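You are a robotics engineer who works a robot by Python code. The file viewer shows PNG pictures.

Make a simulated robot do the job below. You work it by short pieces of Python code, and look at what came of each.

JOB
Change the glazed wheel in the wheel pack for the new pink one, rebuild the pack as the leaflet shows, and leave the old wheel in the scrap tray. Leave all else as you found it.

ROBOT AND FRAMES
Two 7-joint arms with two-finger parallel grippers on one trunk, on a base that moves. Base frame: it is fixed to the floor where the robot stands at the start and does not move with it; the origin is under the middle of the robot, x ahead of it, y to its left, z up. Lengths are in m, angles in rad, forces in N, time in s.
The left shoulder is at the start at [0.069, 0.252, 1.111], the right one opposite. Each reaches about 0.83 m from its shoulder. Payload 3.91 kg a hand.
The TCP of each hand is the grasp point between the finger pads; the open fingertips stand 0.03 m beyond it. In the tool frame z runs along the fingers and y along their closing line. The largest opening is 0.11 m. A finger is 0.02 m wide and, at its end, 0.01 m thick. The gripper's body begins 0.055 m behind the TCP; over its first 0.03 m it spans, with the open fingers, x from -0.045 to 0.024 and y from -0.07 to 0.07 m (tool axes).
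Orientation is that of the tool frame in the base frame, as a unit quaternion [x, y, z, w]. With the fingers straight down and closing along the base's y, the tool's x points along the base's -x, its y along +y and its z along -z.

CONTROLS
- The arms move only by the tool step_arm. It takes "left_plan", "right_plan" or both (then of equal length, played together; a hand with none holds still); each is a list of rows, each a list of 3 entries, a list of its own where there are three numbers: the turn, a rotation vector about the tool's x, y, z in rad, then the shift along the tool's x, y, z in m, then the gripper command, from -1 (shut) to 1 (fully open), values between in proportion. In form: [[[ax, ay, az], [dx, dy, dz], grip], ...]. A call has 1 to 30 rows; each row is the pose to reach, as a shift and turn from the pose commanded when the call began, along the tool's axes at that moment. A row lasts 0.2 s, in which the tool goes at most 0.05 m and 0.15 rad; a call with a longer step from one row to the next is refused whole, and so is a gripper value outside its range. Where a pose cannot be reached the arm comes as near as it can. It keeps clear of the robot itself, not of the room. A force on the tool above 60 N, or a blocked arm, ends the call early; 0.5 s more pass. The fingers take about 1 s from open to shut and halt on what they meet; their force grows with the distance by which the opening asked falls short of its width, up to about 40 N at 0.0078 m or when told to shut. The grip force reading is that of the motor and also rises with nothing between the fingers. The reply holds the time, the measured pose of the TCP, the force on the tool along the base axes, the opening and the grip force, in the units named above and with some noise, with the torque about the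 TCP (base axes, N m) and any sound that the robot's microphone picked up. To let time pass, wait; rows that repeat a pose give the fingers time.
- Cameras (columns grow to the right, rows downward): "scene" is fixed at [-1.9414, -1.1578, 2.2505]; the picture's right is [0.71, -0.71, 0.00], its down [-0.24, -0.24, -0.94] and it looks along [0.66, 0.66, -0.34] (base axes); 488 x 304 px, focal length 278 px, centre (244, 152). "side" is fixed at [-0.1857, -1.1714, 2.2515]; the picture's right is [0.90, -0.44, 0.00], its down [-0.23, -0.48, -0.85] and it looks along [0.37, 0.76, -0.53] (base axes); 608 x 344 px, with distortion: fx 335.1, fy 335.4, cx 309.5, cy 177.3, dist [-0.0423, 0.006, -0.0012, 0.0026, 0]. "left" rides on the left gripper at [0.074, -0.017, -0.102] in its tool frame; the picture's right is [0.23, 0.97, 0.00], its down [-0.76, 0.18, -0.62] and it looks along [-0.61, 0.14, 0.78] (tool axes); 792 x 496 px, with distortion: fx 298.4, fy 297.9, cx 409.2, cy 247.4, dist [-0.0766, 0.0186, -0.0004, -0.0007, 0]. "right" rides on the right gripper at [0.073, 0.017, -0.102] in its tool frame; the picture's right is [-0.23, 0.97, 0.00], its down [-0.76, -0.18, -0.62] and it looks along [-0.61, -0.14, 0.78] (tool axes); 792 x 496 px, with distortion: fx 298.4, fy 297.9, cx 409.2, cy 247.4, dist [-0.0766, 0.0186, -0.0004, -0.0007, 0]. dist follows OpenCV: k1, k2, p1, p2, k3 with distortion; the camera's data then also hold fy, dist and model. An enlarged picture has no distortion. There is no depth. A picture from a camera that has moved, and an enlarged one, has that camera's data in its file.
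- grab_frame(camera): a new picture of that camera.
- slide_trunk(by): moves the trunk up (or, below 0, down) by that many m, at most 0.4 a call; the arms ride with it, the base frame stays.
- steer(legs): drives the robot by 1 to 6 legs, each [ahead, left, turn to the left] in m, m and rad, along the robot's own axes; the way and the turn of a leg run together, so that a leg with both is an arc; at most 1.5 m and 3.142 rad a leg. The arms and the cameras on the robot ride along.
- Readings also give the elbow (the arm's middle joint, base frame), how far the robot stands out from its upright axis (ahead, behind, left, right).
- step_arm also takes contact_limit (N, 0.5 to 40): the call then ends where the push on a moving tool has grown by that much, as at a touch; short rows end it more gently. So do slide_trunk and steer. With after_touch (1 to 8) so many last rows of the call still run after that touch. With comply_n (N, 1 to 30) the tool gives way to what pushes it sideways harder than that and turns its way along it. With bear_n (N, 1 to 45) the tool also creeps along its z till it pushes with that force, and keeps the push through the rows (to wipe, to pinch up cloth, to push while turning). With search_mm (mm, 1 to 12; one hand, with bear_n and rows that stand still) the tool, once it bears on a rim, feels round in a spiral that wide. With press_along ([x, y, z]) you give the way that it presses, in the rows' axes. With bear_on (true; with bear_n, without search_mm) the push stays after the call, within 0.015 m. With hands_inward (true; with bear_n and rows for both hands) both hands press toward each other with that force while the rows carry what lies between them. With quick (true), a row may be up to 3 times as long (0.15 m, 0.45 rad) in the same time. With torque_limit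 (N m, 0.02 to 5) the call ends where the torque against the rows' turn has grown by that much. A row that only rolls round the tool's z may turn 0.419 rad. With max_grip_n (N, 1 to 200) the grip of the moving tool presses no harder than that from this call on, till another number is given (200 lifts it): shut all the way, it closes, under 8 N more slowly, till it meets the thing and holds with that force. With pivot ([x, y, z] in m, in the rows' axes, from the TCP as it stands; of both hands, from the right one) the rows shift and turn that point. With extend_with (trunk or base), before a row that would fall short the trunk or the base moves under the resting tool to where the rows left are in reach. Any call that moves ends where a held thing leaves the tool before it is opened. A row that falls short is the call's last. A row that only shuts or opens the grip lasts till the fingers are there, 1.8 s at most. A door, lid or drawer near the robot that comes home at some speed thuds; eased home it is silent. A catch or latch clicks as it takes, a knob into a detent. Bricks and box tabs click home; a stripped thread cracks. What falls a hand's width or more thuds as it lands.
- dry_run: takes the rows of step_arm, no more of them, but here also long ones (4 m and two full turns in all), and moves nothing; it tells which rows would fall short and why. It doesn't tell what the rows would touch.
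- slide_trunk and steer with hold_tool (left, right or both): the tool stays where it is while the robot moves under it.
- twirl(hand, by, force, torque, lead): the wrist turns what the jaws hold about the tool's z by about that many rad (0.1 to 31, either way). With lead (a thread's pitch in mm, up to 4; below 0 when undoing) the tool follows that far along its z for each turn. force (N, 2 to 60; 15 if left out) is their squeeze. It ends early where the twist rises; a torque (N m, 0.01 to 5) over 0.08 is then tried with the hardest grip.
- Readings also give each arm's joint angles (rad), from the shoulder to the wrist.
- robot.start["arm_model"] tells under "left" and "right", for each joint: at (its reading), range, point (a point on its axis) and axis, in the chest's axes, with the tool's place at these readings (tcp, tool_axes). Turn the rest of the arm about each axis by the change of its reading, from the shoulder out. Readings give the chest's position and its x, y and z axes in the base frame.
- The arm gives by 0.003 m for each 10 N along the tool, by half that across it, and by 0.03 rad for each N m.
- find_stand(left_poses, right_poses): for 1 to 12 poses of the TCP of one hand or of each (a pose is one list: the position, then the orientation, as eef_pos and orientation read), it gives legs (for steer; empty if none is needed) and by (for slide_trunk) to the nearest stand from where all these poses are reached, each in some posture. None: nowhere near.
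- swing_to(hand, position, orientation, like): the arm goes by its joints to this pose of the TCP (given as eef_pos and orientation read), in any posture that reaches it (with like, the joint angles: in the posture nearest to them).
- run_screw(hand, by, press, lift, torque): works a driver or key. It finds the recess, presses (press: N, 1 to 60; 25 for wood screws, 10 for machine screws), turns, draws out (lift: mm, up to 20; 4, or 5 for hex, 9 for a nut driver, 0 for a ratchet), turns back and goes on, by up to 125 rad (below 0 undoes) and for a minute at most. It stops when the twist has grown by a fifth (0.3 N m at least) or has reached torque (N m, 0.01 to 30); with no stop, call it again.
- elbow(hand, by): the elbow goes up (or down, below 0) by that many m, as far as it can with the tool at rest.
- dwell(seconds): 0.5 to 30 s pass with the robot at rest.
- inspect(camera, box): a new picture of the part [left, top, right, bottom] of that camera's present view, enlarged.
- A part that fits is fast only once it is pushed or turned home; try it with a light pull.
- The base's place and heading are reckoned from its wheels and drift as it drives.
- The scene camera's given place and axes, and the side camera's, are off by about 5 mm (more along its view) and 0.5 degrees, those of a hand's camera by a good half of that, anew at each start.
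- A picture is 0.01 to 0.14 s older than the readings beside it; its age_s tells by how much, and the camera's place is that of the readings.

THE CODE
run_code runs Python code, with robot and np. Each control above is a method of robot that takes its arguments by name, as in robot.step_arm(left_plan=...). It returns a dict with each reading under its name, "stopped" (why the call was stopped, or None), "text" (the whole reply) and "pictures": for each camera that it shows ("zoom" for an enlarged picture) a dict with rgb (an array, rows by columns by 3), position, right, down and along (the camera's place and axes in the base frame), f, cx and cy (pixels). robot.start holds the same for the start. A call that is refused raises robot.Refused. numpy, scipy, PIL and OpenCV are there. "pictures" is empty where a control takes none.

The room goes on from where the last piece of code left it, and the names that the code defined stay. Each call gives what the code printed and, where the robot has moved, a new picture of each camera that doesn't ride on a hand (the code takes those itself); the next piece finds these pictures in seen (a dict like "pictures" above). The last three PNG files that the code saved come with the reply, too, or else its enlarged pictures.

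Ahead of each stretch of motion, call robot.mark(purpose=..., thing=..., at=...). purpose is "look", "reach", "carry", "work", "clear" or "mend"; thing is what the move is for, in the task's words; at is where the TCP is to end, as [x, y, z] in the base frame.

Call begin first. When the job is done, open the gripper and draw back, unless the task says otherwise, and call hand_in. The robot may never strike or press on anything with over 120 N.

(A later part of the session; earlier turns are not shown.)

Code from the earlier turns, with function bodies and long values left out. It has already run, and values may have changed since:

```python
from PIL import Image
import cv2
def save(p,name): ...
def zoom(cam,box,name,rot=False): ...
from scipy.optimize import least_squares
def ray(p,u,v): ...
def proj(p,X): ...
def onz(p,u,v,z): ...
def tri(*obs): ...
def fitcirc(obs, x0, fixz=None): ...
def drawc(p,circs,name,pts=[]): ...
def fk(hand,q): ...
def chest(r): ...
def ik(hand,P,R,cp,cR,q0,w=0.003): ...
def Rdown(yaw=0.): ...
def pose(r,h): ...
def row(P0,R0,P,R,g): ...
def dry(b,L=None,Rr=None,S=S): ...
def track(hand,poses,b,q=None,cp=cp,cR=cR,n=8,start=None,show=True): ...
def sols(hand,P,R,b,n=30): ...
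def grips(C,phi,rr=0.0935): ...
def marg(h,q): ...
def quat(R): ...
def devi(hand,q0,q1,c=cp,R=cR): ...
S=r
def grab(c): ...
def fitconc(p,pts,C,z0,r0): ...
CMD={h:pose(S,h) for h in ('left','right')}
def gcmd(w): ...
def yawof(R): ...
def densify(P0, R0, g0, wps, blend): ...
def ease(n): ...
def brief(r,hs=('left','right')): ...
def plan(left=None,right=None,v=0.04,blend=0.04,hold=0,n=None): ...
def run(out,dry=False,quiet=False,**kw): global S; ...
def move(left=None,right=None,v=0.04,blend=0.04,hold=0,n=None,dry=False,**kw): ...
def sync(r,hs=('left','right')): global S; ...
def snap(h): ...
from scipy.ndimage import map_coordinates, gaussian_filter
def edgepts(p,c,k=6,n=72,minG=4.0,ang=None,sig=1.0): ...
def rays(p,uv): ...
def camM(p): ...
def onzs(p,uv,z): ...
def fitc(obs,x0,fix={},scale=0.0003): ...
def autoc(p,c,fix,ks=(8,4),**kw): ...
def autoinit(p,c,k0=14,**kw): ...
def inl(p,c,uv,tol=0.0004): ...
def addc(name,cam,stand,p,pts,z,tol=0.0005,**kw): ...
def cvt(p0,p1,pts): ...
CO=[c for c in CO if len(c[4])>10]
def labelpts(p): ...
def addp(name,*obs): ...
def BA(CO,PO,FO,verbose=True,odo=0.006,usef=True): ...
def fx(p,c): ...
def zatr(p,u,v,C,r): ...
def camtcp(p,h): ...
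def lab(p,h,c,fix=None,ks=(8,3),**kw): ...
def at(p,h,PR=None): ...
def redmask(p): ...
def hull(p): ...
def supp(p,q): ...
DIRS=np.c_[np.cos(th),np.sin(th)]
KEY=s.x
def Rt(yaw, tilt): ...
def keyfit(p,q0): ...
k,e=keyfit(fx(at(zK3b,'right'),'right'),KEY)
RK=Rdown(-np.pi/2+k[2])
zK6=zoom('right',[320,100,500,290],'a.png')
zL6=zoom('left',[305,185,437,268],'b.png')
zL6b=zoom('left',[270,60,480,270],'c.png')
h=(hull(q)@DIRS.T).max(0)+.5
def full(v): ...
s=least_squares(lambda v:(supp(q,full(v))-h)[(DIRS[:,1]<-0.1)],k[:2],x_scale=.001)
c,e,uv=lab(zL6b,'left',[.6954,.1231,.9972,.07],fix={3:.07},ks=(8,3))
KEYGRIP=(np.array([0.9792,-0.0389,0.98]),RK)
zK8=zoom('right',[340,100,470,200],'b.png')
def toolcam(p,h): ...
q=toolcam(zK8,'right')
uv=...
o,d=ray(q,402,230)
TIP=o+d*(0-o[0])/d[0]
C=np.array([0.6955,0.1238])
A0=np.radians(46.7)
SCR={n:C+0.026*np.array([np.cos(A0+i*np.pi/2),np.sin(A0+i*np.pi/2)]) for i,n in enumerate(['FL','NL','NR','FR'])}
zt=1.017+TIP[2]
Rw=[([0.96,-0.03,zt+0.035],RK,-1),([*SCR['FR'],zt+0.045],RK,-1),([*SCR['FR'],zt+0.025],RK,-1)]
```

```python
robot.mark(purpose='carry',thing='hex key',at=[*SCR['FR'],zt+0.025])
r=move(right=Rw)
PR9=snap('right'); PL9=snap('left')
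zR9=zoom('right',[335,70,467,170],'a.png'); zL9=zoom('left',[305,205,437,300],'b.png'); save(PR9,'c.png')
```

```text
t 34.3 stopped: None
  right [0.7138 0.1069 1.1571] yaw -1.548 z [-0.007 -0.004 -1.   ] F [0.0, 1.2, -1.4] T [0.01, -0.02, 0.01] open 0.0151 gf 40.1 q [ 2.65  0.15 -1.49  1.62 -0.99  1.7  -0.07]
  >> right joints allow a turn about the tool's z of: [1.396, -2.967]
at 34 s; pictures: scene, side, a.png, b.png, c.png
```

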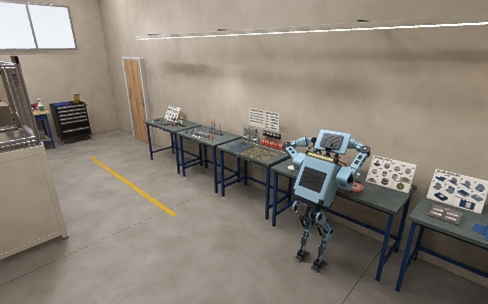

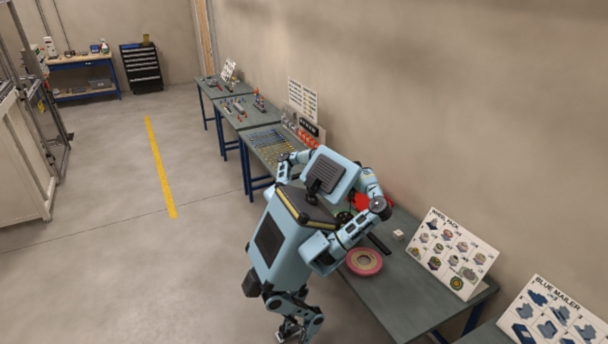

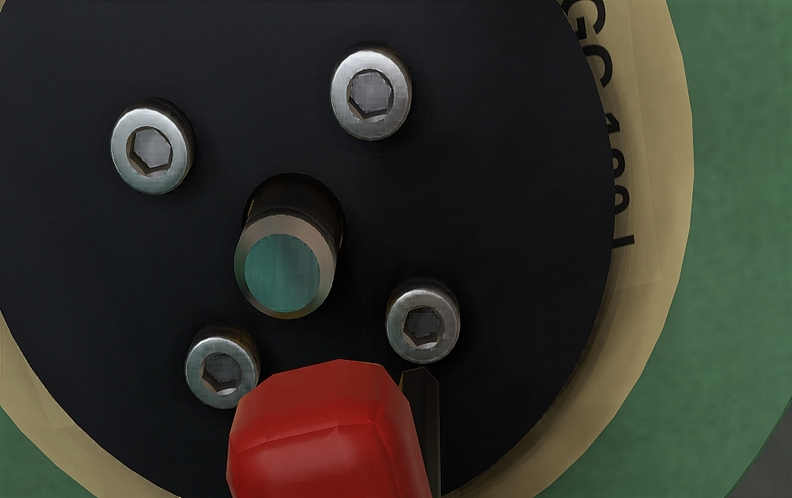

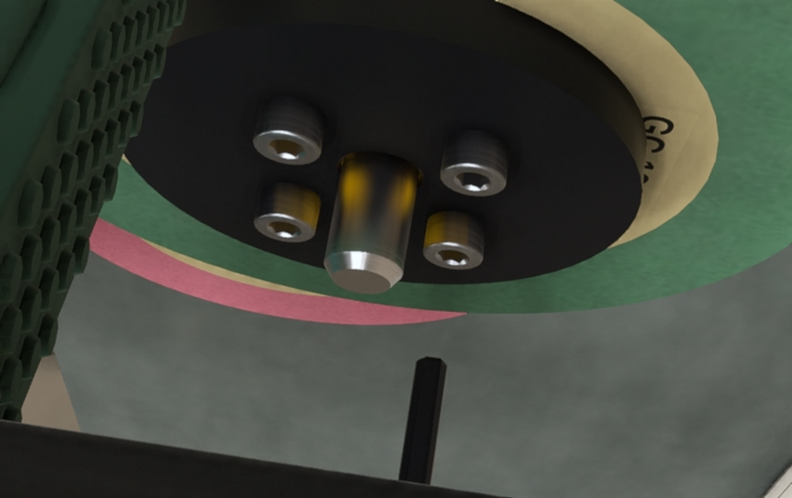

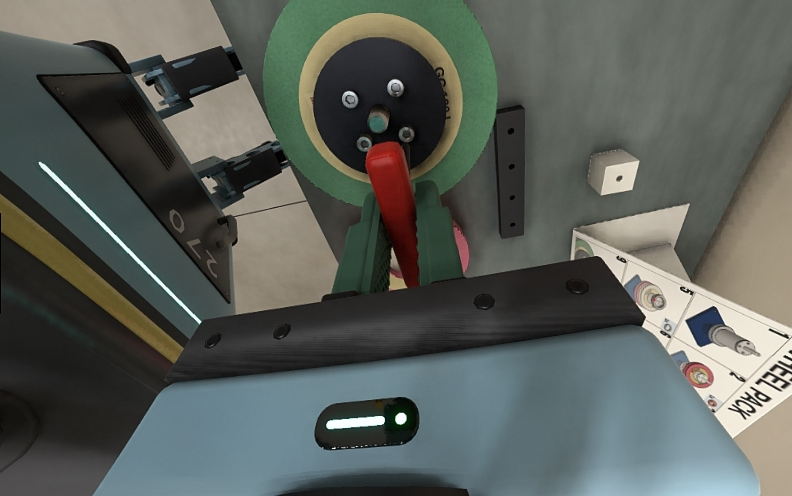

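```python
qR=fx(zR9,'right'); qL=fx(zL9,'left')
SR=dict(NL=(150,150),FL=(371,95),FR=(423,327),NR=(222,372)); SL=dict(NL=(287,146),FL=(473,178),FR=(453,254),NR=(285,227))
for n in SR: 
    print(n,tri((qR,*SR[n]),(qL,*SL[n])),onz(fx(at(zR9,'right'),'right'),*SR[n],1.017)); addp('scr'+n,('right',1,zR9,*SR[n]),('left',1,zL9,*SL[n]))
print('stud',tri((qR,283,272),(qL,362,281))); addp('stud',('right',1,zR9,283,272),('left',1,zL9,362,281))
T,e=tri((qR,420,379),(qL,431,362)); print('tip',T,e); P,R=camtcp(zR9,'right'); print('tip in tool',R.T@(T-P))
zR9b=zoom('right',[255,0,505,210],'x.png'); c,e,uv=lab(zR9b,'right',[.6954,.1231,.9972,.07],fix={3:.07},ks=(10,3)); print('label',c,e,len(uv)); CO.append(('green','right',1,zR9b,uv))
q=fx(zR9b,'right'); cf,e,uv=autoc(q,np.array([c[0],c[1],c[2]+.012,.055]),{2:c[2]+.012},ks=(5,3)); print('flange',cf,e)
z=zoom('right',[600,270,792,440],'a.png',rot=True)
```

```text
NL (array([0.6756, 0.1418, 1.0156]), [0.0007, 0.0007]) [0.6777 0.1424 1.017 ]
FL (array([0.7128, 0.1423, 1.0153]), [0.0007, 0.0007]) [0.7146 0.1431 1.017 ]
FR (array([0.7136, 0.1049, 1.0153]), [0.0006, 0.0006]) [0.7153 0.1061 1.017 ]
NR (array([0.6765, 0.1045, 1.0157]), [0.0007, 0.0007]) [0.6787 0.1055 1.017 ]
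stud (array([0.6948, 0.1236, 1.0335]), [0.0006, 0.0006])
tip [0.7129 0.105  1.0412] [0.0011, 0.0011]
tip in tool [-0.0008 -0.0008  0.1161]
label [0.6954 0.1242 0.9986 0.07  ] 3e-05 66
flange [0.6955 0.1242 1.0106 0.055 ] 4e-05
at 34 s; pictures: x.png, a.png
```

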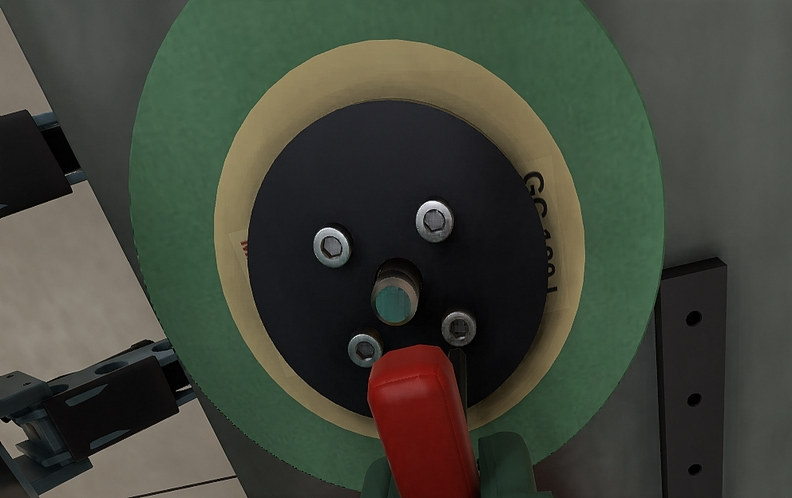

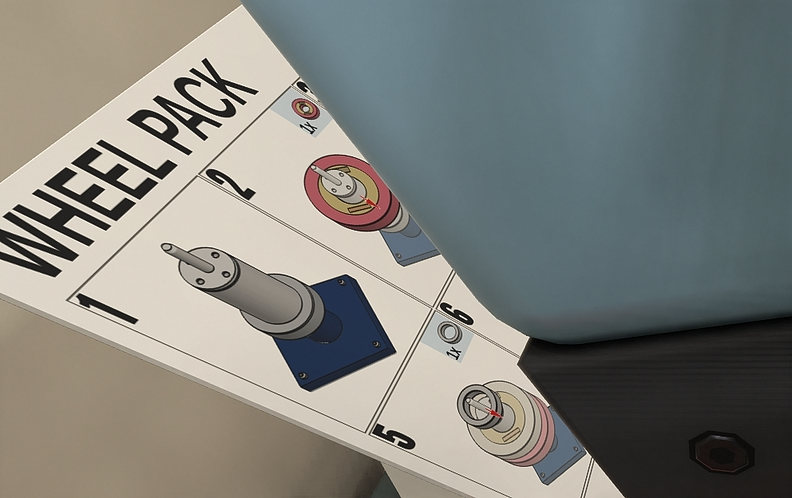

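```python
TIP=np.array([0,0.0003,0.1155])
P,R=pose(S,'right'); CMD['right']=(CMD['right'][0],R)
tipnow=CMD['right'][0]+R@TIP
tgt=tipnow+np.array([0.0007,-0.0001,-0.020])
robot.mark(purpose='work',thing='flange screws',at=(tgt-RK@TIP).tolist())
r=move(right=[(tgt-RK@TIP,RK,-1)],v=0.012)
zL10=zoom('left',[305,205,437,300],'a.png')
r=robot.run_screw(hand='right',by=-20,press=10,lift=5); brief(r,('right',)); sync(r,('right',))
zL11=zoom('left',[305,205,437,300],'b.png'); zR11=zoom('right',[335,70,467,170],'c.png')
```

```text
t 35.2 stopped: None
  right [0.7139 0.1045 1.1375] yaw -1.545 z [ 0.001  0.001 -1.   ] F [0.1, -0.9, -1.0] T [-0.02, -0.03, 0.0] open 0.0151 gf 40.2 q [ 2.62  0.17 -1.51  1.67 -1.02  1.66 -0.05]
  >> right joints allow a turn about the tool's z of: [2.094, -2.967]
t 94.9 stopped: None
  right [0.7139 0.1057 1.1385] yaw 0.728 z [-0.003 -0.008 -1.   ] F [-0.1, 0.1, -0.2] T [-0.05, -0.03, 0.0] open 0.0151 gf 40.1 q [ 2.26  0.06 -1.1   1.66 -1.31  2.03 -2.17]
  >> turned: -14.783
at 95 s; pictures: scene, side, a.png, b.png, c.png
```

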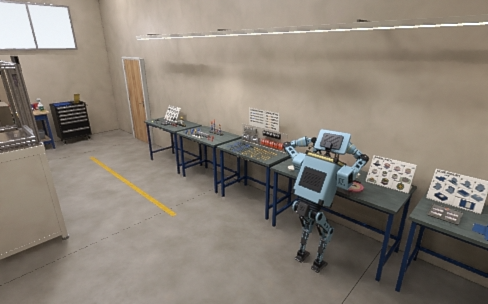

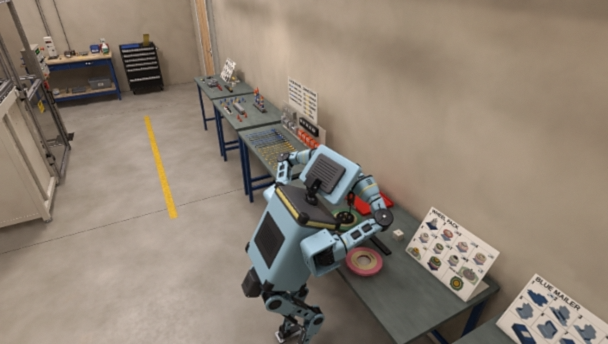

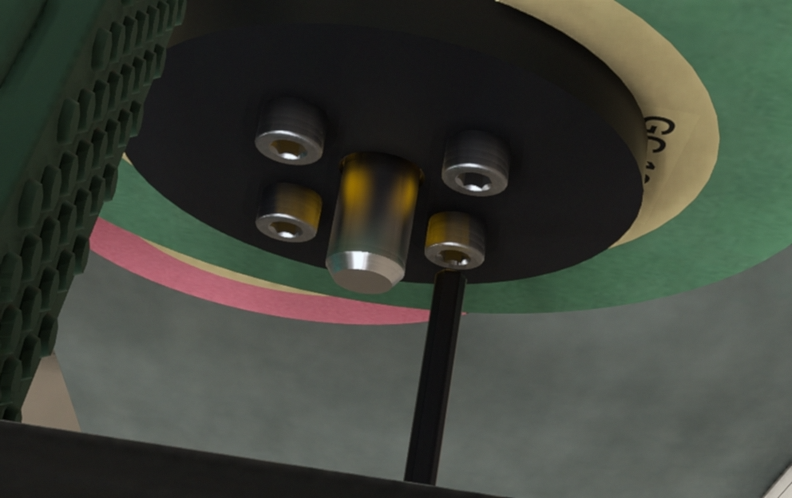

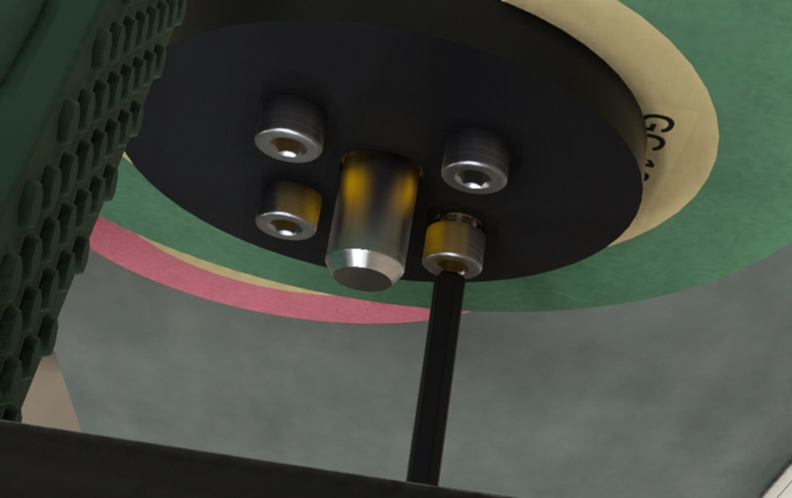

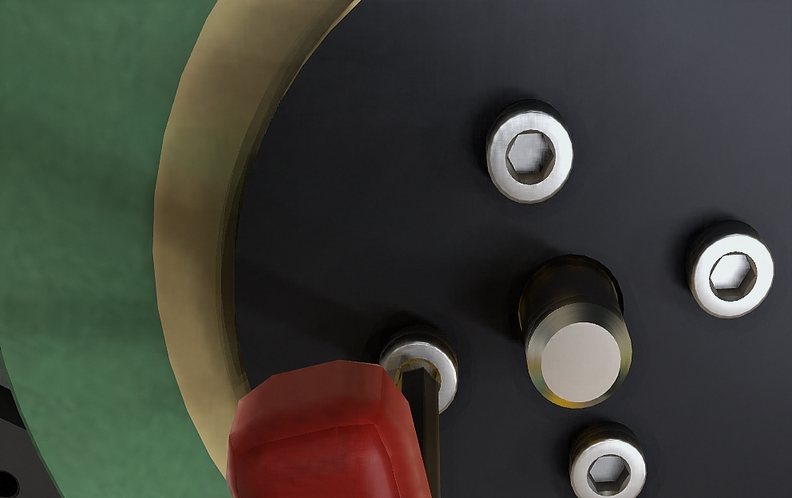

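```python
import time; print(r['text'][-300:])
t0=time.time()
r=robot.run_screw(hand='right',by=-12,press=10,lift=5); brief(r,('right',)); sync(r,('right',)); print(time.time()-t0)
zL12=zoom('left',[305,205,437,300],'b.png'); zR12=zoom('right',[335,70,467,170],'c.png')
```

```text
0.721, -0.1702, 1.1867]
trunk travel left (down, up): [-0.375, 0.139]
robot x, y, heading: [0.3235, 0.0821, 0.003]
stands out: [0.466, 0.299, 0.616, 0.321]
chest position: [0.3777, 0.0791, 1.1221]
chest axes: [[0.8752, -0.0008, -0.4837], [0.0009, 1.0, 0.0], [0.4837, -0.0004, 0.8752]]
turned: -14.783
t 126.2 stopped: None
  right [0.7128 0.1036 1.1348] yaw -0.210 z [-0.005  0.007 -1.   ] F [0.2, -0.6, -1.0] T [-0.03, -0.01, -0.01] open 0.0151 gf 39.9 q [ 2.29  0.09 -1.14  1.68 -1.29  1.98 -1.24]
  >> turned: -11.973
43.76149320602417
at 126 s; pictures: scene, side, b.png, c.png
```

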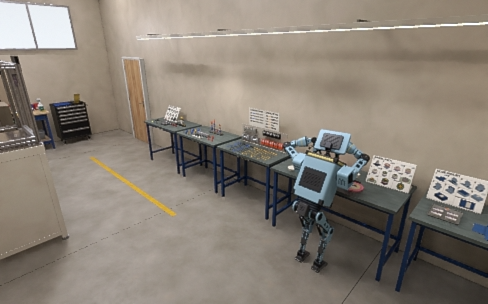

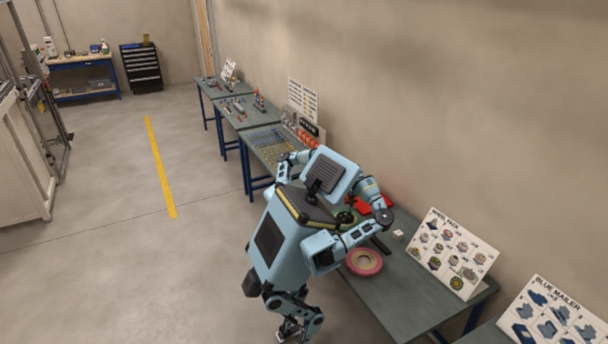

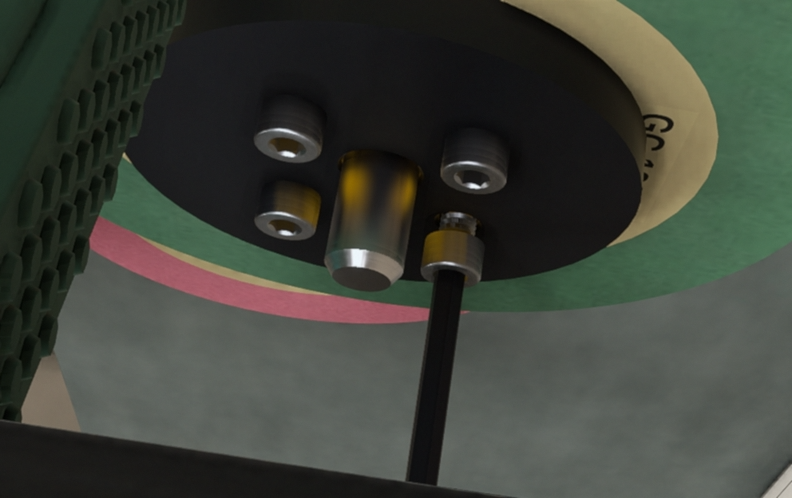

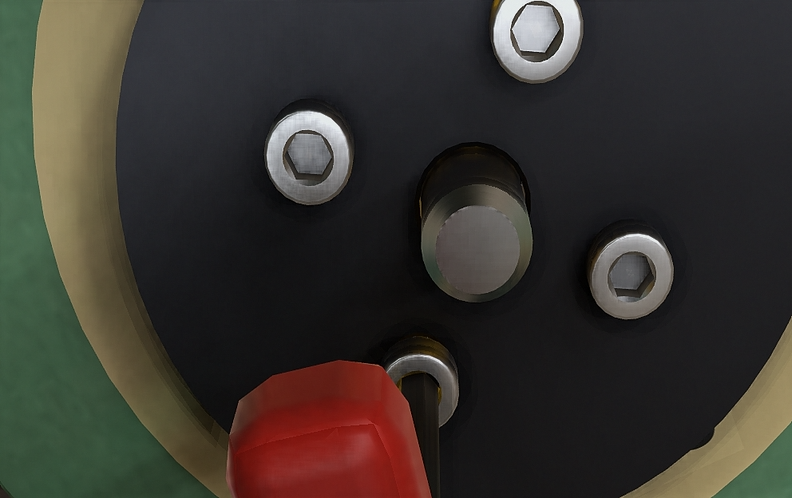

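```python
def crop(ps,box,name,sc=3):
    ims=[cv2.resize(p['rgb'][box[1]:box[3],box[0]:box[2]],None,fx=sc,fy=sc,interpolation=cv2.INTER_CUBIC) for p in ps]; Image.fromarray(np.hstack(ims)).save(name)
r=robot.run_screw(hand='right',by=-9,press=10,lift=5); brief(r,('right',)); sync(r,('right',))
zL13=zoom('left',[305,205,437,300],'b.png'); crop([zL10,zL11,zL12,zL13],(410,190,500,320),'c.png')
```

```text
t 156.8 stopped: None
  right [0.7121 0.1045 1.1349] yaw -0.953 z [ 0.004  0.007 -1.   ] F [0.6, 0.6, -0.8] T [-0.05, -0.01, 0.01] open 0.0151 gf 39.9 q [ 2.35  0.12 -1.22  1.69 -1.24  1.9  -0.52]
  >> turned: -8.971
at 157 s; pictures: scene, side, b.png, c.png
```

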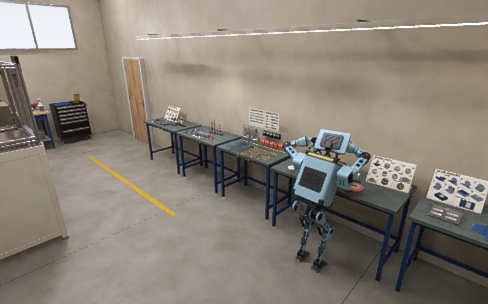

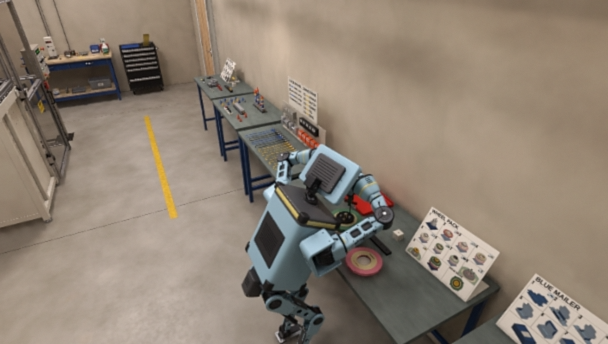

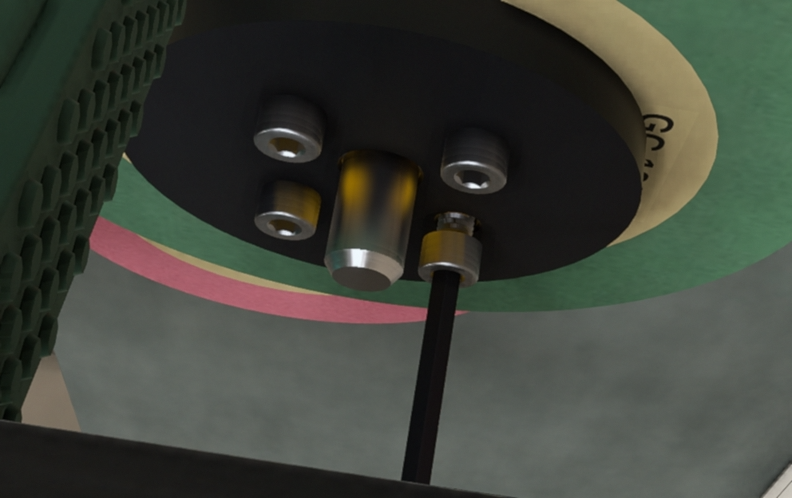

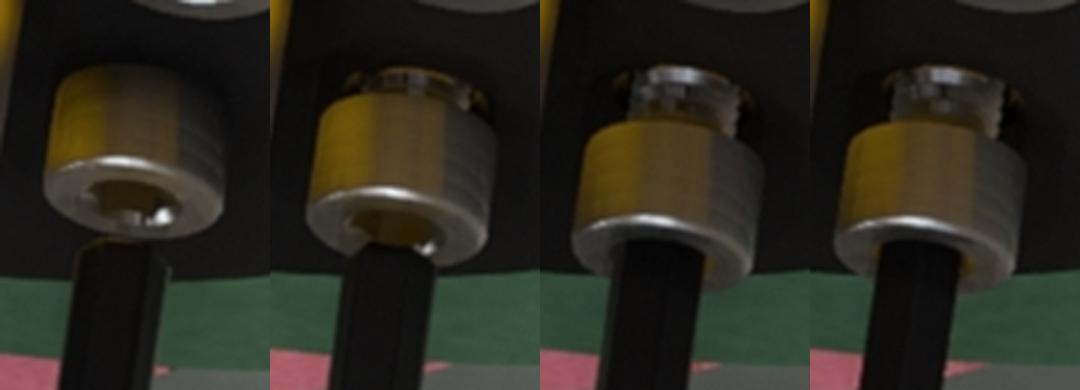

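```python
C=np.array([0.6950,0.1237]); A0=np.radians(46.3)
SCR={n:C+0.0262*np.array([np.cos(A0+i*np.pi/2),np.sin(A0+i*np.pi/2)]) for i,n in enumerate(['FL','NL','NR','FR'])}
ZH=1.0165
def zbox(p,X,w=132,h=84):
    u,v=proj(p,X)[0]; u=min(max(u,w/2),792-w/2); v=min(max(v,h/2),496-h/2); return [int(u-w/2),int(v-h/2),int(u+w/2),int(v+h/2)]
def brightring(q,xy,z,rad=0.004):
    # centre of a screw head: best match of a bright annulus on dark ground
    g=gaussian_filter(q['rgb'].astype(float).min(-1),1.0); t=np.linspace(0,2*np.pi,48,endpoint=False); cs=np.c_[np.cos(t),np.sin(t)]
    def val(c,r_):
        uv=proj(q,np.c_[c+r_*cs,np.full(48,z)]); return map_coordinates(g,[uv[:,1],uv[:,0]],order=1,mode='nearest')
    def sc(c): return np.sum(np.sqrt(np.clip(val(c,.0056)-val(c,.0070),0,80)))
    best=np.array(xy,float)
    for st,n in ((0.0006,int(rad/0.0006)),(0.0001,6)):
        G=[best+st*np.array([i,j]) for i in range(-n,n+1) for j in range(-n,n+1)]; best=max(G,key=sc)
    return best
def keyto(n,yaw,zh=ZH,gap=0.007):
    P,R=CMD['right']; tip=P+R@TIP; R1=Rdown(yaw)
    w=[(P+[0,0,1.044-tip[2]],R,-1),(np.r_[SCR[n],1.046]-R1@TIP,R1,-1),(np.r_[SCR[n],zh+gap]-R1@TIP,R1,-1)]
    robot.mark(purpose='work',thing='flange screws',at=w[-1][0].tolist())
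    r=move(right=w,v=0.02,blend=0.008)
    return checktip(n,zh)
def checktip(n,zh=ZH):
    p=snap('right'); z=zoom('right',[335,95,467,179],'a.png'); q=fx(at(z,'right'),'right'); P,R=CMD['right']; tip=P+R@TIP
    c=brightring(q,SCR[n],zh); print('screw - tip',c-tip[:2]); drawc(q,[np.r_[c,zh,.0065]],'a.png',[tip]); zoom('left',[305,205,437,300],'b.png'); return c-tip[:2]
d=keyto('NL',-1.2)
```

```text
t 159.1 stopped: None
  right [0.6748 0.1412 1.1391] yaw -1.201 z [-0.002  0.004 -1.   ] F [0.0, 0.2, -0.8] T [-0.06, -0.02, 0.0] open 0.0151 gf 39.7 q [ 2.54  0.05 -1.37  1.67 -1.08  1.72 -0.23]
  >> right joints allow a turn about the tool's z of: [2.094, -2.793]
screw - tip [ 0.0005 -0.002 ]
at 159 s; pictures: scene, side, a.png, b.png
```

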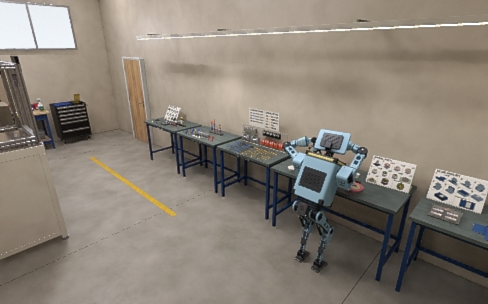

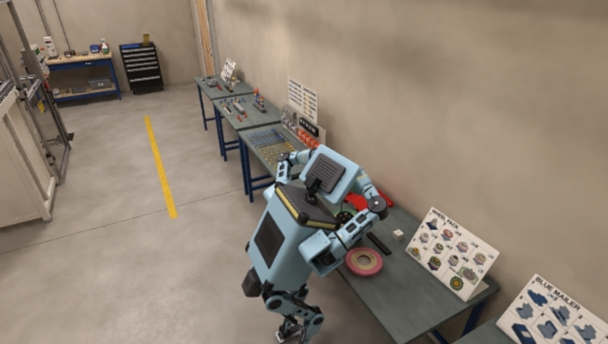

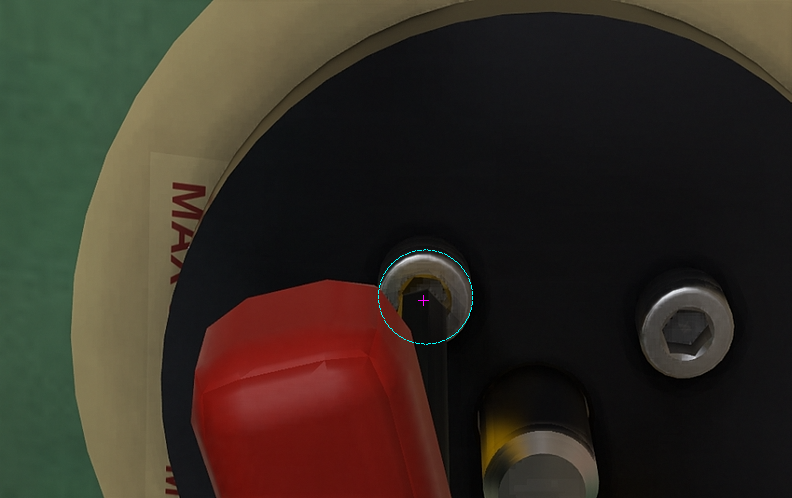

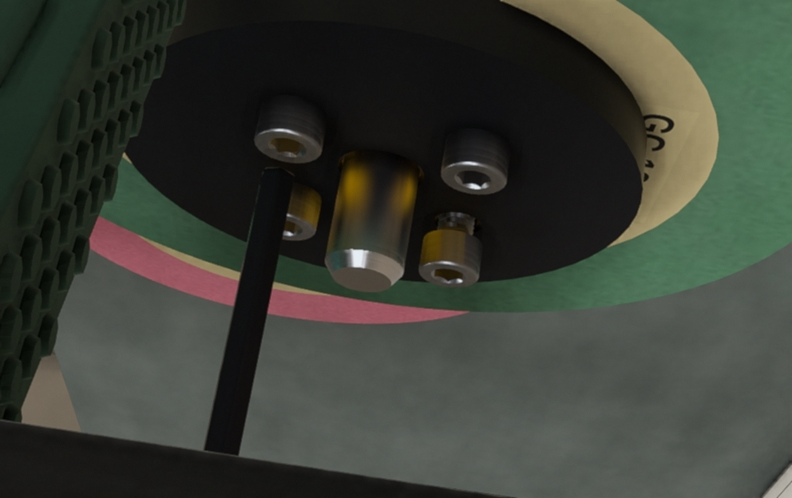

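```python
def undo(total):
    done=0
    while total-done>1.0:
        r=robot.run_screw(hand='right',by=-(total-done),press=10,lift=5); brief(r,('right',)); sync(r,('right',))
        done+=-r['turned']
        P,R=CMD['right']
        if r['stopped'] or -r['turned']<3 or np.hypot(*R[:2,2])>0.025: break
    return done
r=move(right=[(CMD['right'][0]+[d[0],d[1],-0.002],None,-1)],n=1,quiet=True)
print(undo(28))
zL14=zoom('left',[305,205,437,300],'b.png')
```

```text
t 217.6 stopped: None
  right [0.6767 0.1403 1.1373] yaw 0.875 z [-0.009 -0.004 -1.   ] F [0.0, -0.5, -0.6] T [-0.01, -0.01, -0.01] open 0.0151 gf 40.2 q [ 2.3  -0.02 -1.12  1.67 -1.27  1.98 -2.21]
  >> turned: -14.504
t 263.9 stopped: None
  right [0.6773 0.14   1.141 ] yaw 1.072 z [-0.005 -0.003 -1.   ] F [-0.2, 0.3, -1.3] T [-0.01, 0.0, -0.02] open 0.0151 gf 39.8 q [ 2.28 -0.04 -1.09  1.67 -1.29  2.01 -2.39]
  >> turned: -13.003
27.506999999999998
at 264 s; pictures: scene, side, b.png
```

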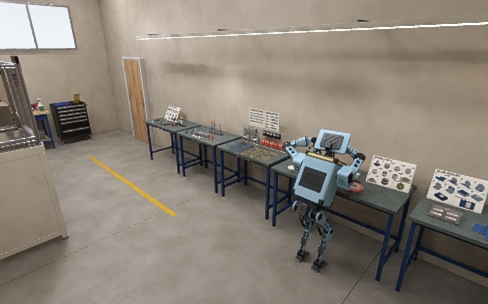

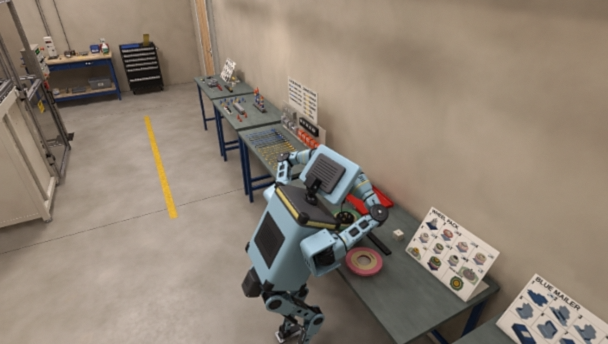

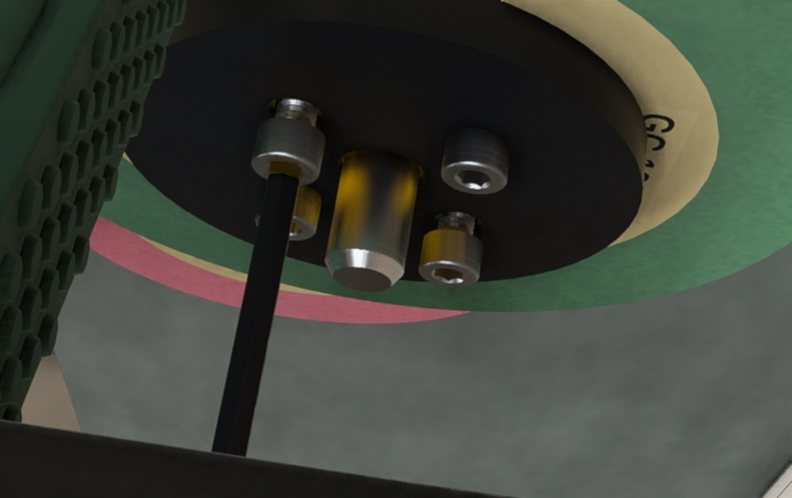

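```python
def rise(z0,z1,n):
    q=fx(z0,'left'); X=np.r_[SCR[n]+[0,0.0065],ZH]; a=proj(q,X)[0]; b_=proj(q,X+[0,0,0.001])[0]; 
    def peak(p):
        # bright front edge of the head's top, and the head's lower front edge
        s=np.arange(-12,9,0.02); uv=a+s[:,None]*(b_-a); g=gaussian_filter(p['rgb'].astype(float).min(-1),(0.8,2.5)); v=map_coordinates(g,[uv[:,1],uv[:,0]],order=1); return s,v
    return peak(z0),peak(z1)
def risemm(z1,n):
    (s,v0),(s,v1)=rise(zL9,z1,n); m0=(s>-2)&(s<2); s0=s[m0][v0[m0].argmax()]; m1=(s>s0+1)&(s<s0+6.3); return round(s[m1][v1[m1].argmax()]-s0,2)
print([risemm(z,'FR') for z in (zL11,zL12,zL13,zL14)],risemm(zL14,'NL'))
crop([zL9,zL14],(240,80,340,210),'c.png',4)
```

```text
[np.float64(2.18), np.float64(4.6), np.float64(4.84), np.float64(4.36)] 4.68
at 264 s; pictures: c.png
```

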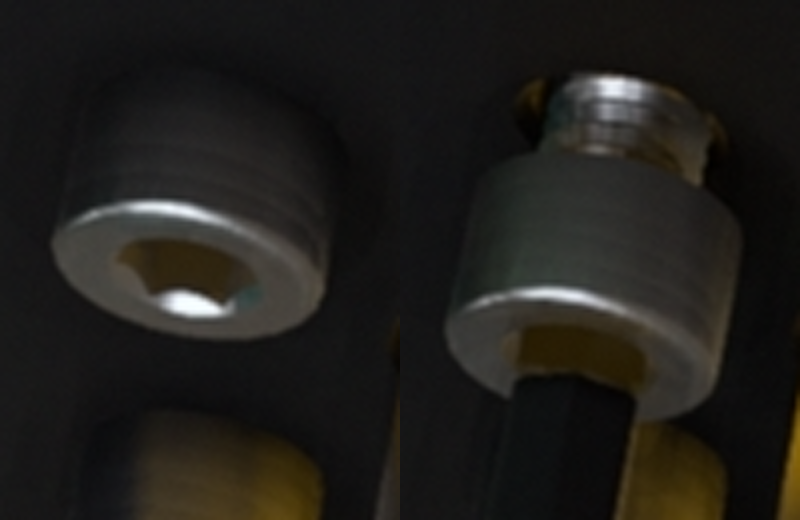

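```python
r=robot.run_screw(hand='right',by=-4.2,press=10,lift=5); brief(r,('right',)); sync(r,('right',))
zL15=zoom('left',[305,205,437,300],'b.png'); print(risemm(zL15,'NL'),risemm(zL15,'FR')); crop([zL9,zL14,zL15],(240,80,340,210),'c.png',4)
```

```text
t 279.8 stopped: None
  right [0.6775 0.1394 1.1338] yaw -1.270 z [-0.007  0.025 -1.   ] F [-0.4, -1.0, -0.3] T [-0.01, -0.01, 0.01] open 0.0151 gf 40.3 q [ 2.52  0.07 -1.37  1.7  -1.09  1.7  -0.16]
  >> turned: -4.171
4.68 4.36
at 280 s; pictures: scene, side, b.png, c.png
```

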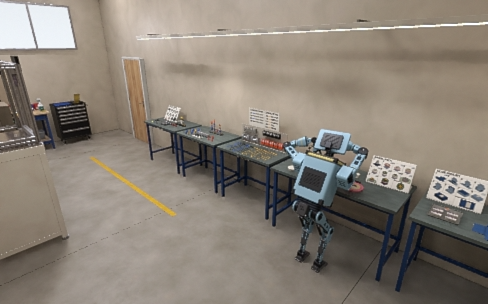

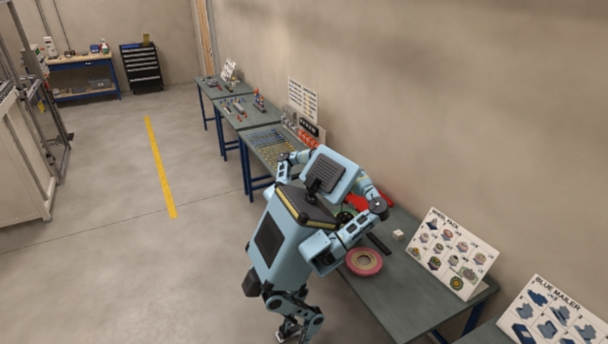

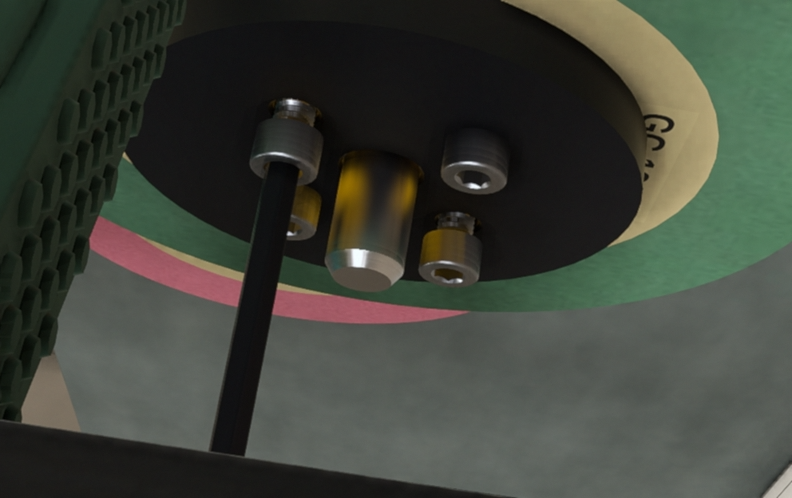

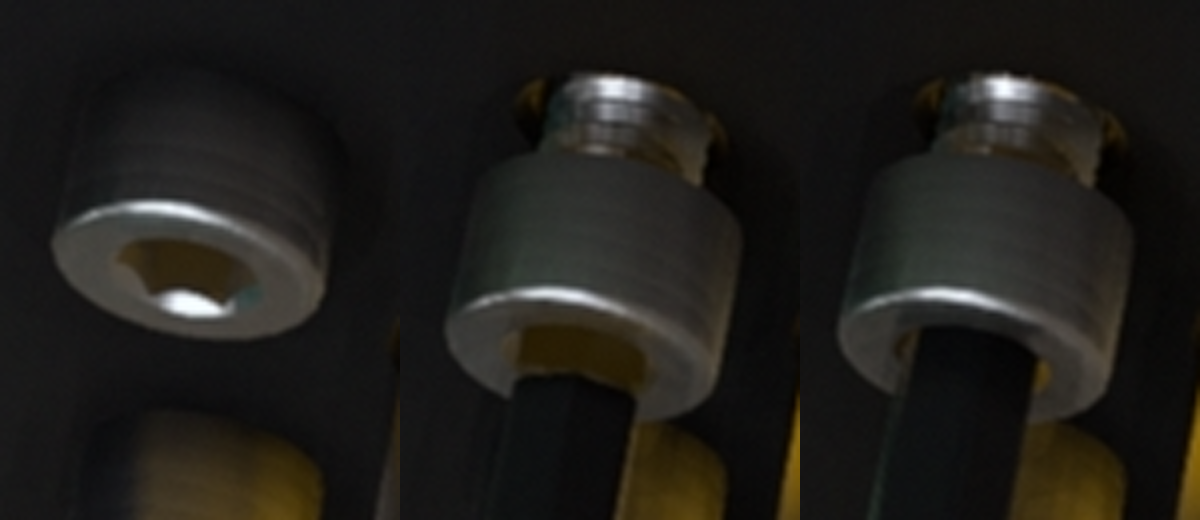

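```python
for n in SCR: SCR[n]=SCR[n]+[0.0003,-0.0008]
d=keyto('FL',-1.3,gap=0.006)
```

```text
t 281.5 stopped: None
  right [0.7125 0.1417 1.1397] yaw -1.297 z [ 0.003 -0.002 -1.   ] F [-1.0, 0.4, -0.1] T [0.02, -0.01, -0.01] open 0.0151 gf 40.0 q [ 2.52  0.05 -1.4   1.57 -1.12  1.75 -0.24]
  >> right joints allow a turn about the tool's z of: [2.793, -2.793]
screw - tip [0.0001 0.0012]
at 281 s; pictures: scene, side, a.png, b.png
```

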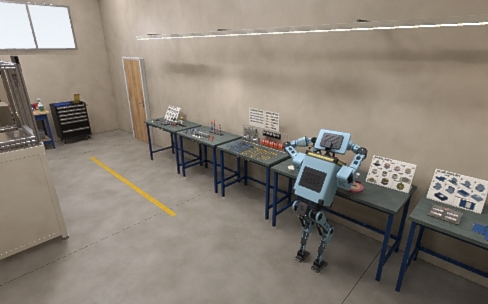

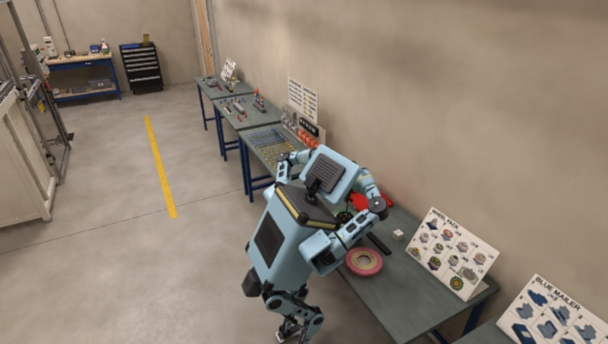

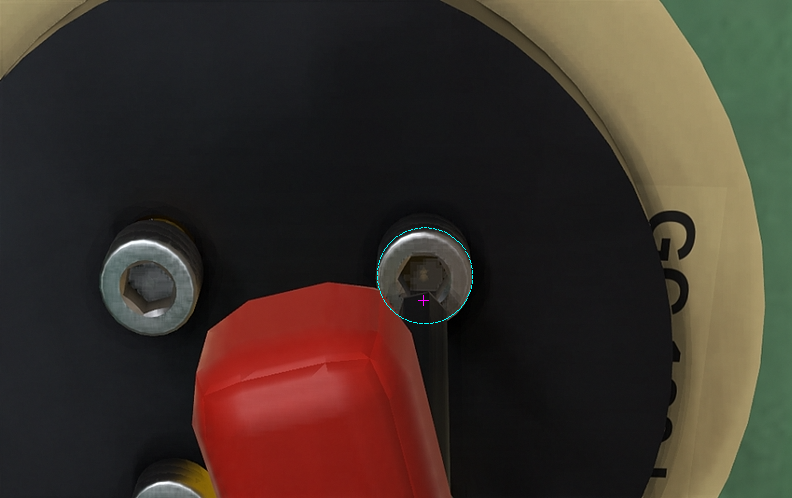

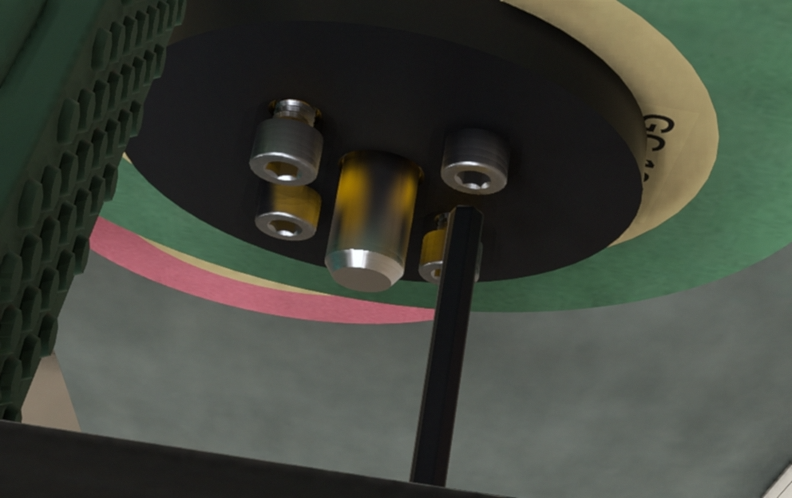

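```python
print(undo(29))
zL16=zoom('left',[305,205,437,300],'b.png'); print(risemm(zL16,'FL'))
```

```text
t 344.3 stopped: the bit has found no recess
  right [0.7138 0.1412 1.1278] yaw -1.442 z [-0.004  0.025 -1.   ] F [-2.0, 0.1, -1.6] T [-0.02, 0.01, -0.11] open 0.0151 gf 39.9 q [ 2.5   0.07 -1.4   1.6  -1.13  1.71 -0.1 ]
  >> turned: 0.0 | stopped: the bit has found no recess
0.0
1.02
at 344 s; pictures: scene, side, b.png
```

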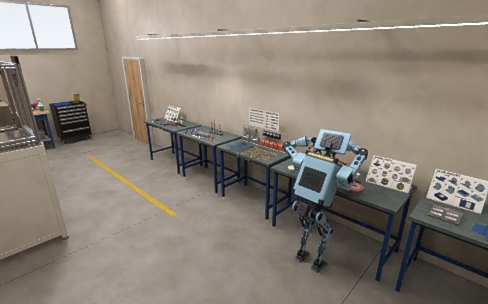

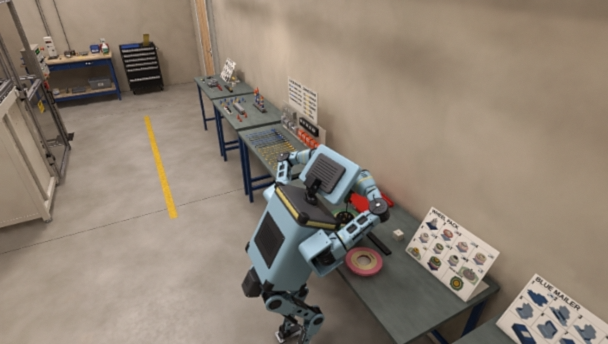

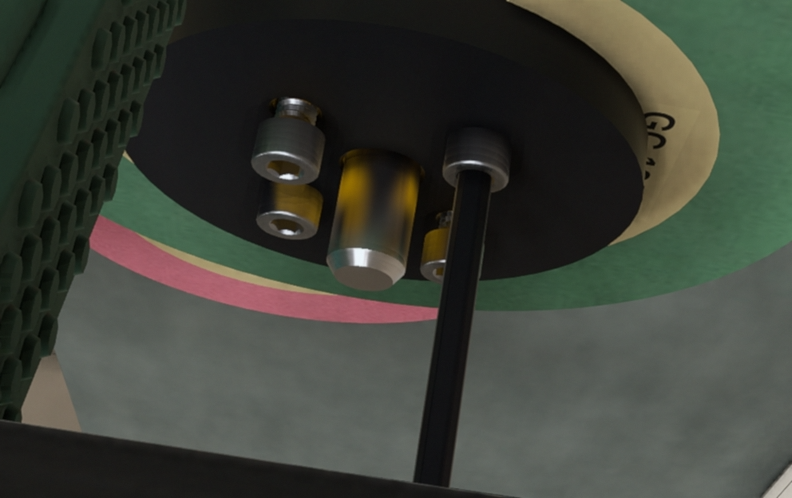

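```python
P,R=CMD['right']; tip=P+R@TIP; print(tip)
R1=Rdown(-1.442-0.5)
robot.mark(purpose='mend',thing='flange screws',at=(np.r_[tip[:2],ZH+0.005]-R1@TIP).tolist())
r=move(right=[(P+[0,0,0.007],R,-1),(np.r_[tip[:2],ZH+0.005]-R1@TIP,R1,-1)],v=0.03,blend=0.002)
d=checktip('FL')
```

```text
[0.7136 0.1442 1.0123]
t 346.2 stopped: None
  right [0.7149 0.1445 1.1377] yaw -1.941 z [-0.006 -0.002 -1.   ] F [0.1, -0.4, -1.0] T [0.0, 0.01, -0.02] open 0.0151 gf 40.0 q [ 2.57  0.04 -1.46  1.55 -1.07  1.7   0.36]
  >> right joints allow a turn about the tool's z of: [2.269, -3.491]
screw - tip [-0.0001 -0.0027]
at 346 s; pictures: scene, side, a.png, b.png
```

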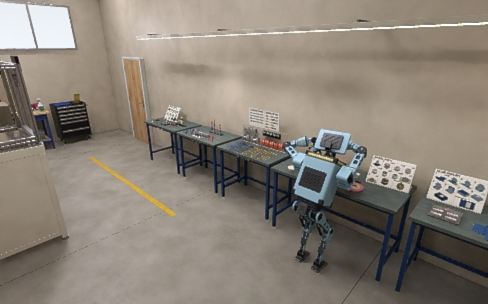

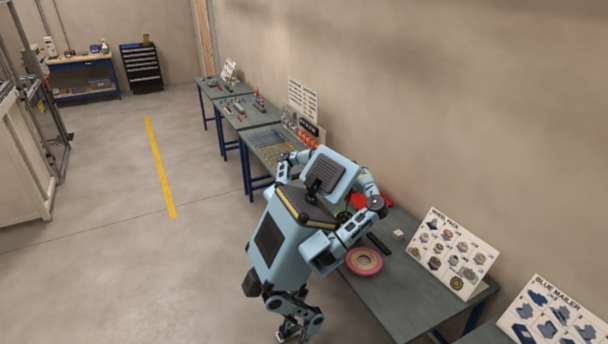

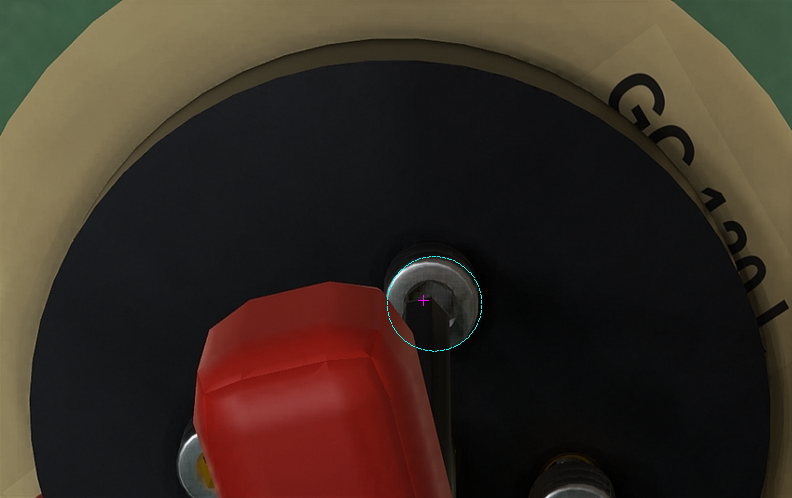

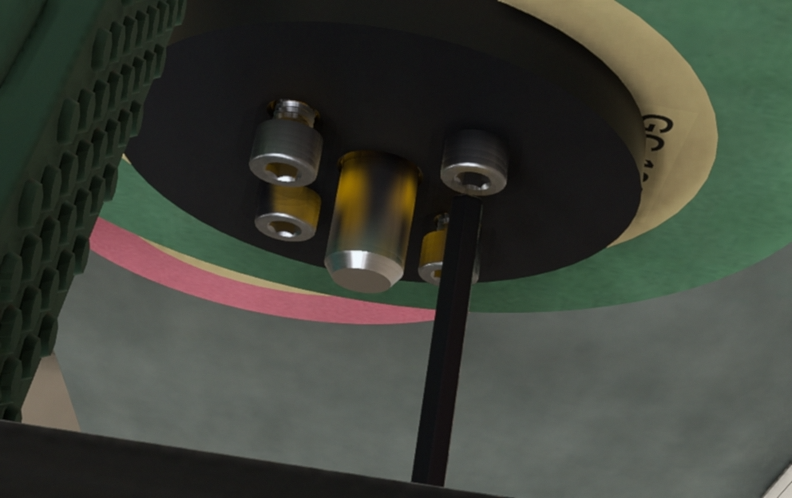

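```python
robot.mark(purpose='work',thing='flange screws',at=(CMD['right'][0]+[-0.0004,-0.002,0]).tolist())
r=move(right=[(CMD['right'][0]+[-0.0004,-0.002,0.0],None,-1)],n=1,quiet=True)
print(undo(29))
zL16=zoom('left',[305,205,437,300],'b.png'); print(risemm(zL16,'FL'))
```

```text
t 400.3 stopped: None
  right [0.713  0.1419 1.1353] yaw 0.814 z [-0.014 -0.017 -1.   ] F [0.5, -0.1, 0.0] T [0.01, 0.02, 0.02] open 0.0151 gf 39.9 q [ 2.34 -0.02 -1.19  1.55 -1.29  1.96 -2.28]
  >> turned: -5.637
t 449.1 stopped: None
  right [0.7136 0.1428 1.14  ] yaw 0.754 z [-0.013 -0.02  -1.   ] F [-0.5, 0.7, -0.8] T [0.01, 0.0, 0.01] open 0.0151 gf 39.7 q [ 2.28 -0.05 -1.12  1.54 -1.34  2.03 -2.21]
  >> turned: -16.895
t 468.1 stopped: None
  right [0.7142 0.1424 1.1332] yaw -1.411 z [-0.007  0.014 -1.   ] F [-0.6, -0.7, -0.9] T [0.04, 0.05, -0.01] open 0.0151 gf 40.2 q [ 2.42  0.03 -1.3   1.57 -1.21  1.83 -0.09]
  >> turned: -6.44
28.972
4.94
at 468 s; pictures: scene, side, b.png
```

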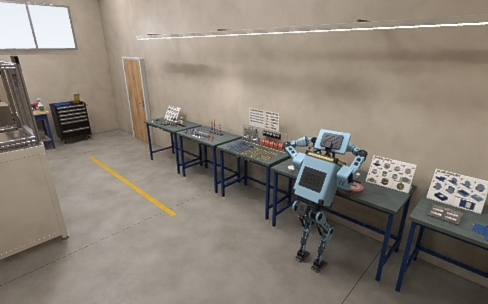

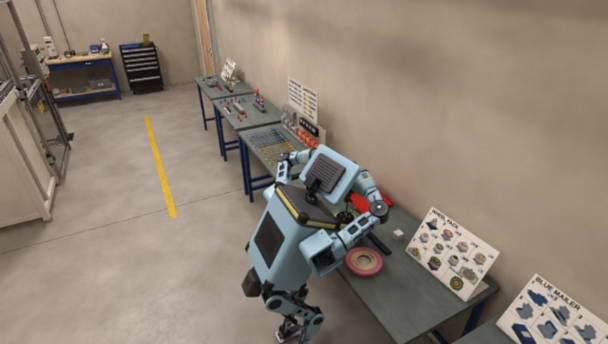

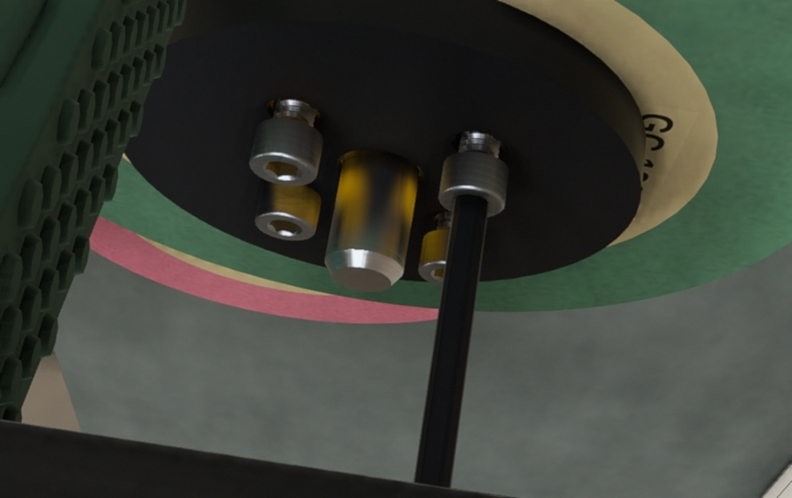

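```python
def hexang(q,c,z):
    g=gaussian_filter(q['rgb'].astype(float).mean(-1),0.7); t=np.linspace(0,2*np.pi,120,endpoint=False)
    uv=proj(q,np.c_[c+0.0033*np.c_[np.cos(t),np.sin(t)],np.full(120,z)]); v=map_coordinates(g,[uv[:,1],uv[:,0]],order=1)
    f=np.sum(-(v-v.mean())*np.exp(6j*t)); return round(np.degrees(np.angle(f))/6%60,1),round(abs(f)/120,1)
q=fx(zR9,'right')
for n in SR:
    c=brightring(q,onz(q,*SR[n],ZH)[:2],ZH); print(n,c,hexang(q,c,ZH))
print('key', [round(np.degrees(a)%60,1) for a in (-1.545,-1.2,-1.297,-1.941)])
crop([zR9],(100,40,480,420),'c.png',2)
```

```text
NL [0.6764 0.1422] (np.float64(6.8), np.float64(1.6))
FL [0.7137 0.1428] (np.float64(1.2), np.float64(3.1))
FR [0.7143 0.1057] (np.float64(1.8), np.float64(8.8))
NR [0.6772 0.1051] (np.float64(4.6), np.float64(4.9))
key [np.float64(31.5), np.float64(51.2), np.float64(45.7), np.float64(8.8)]
at 468 s; pictures: c.png
```

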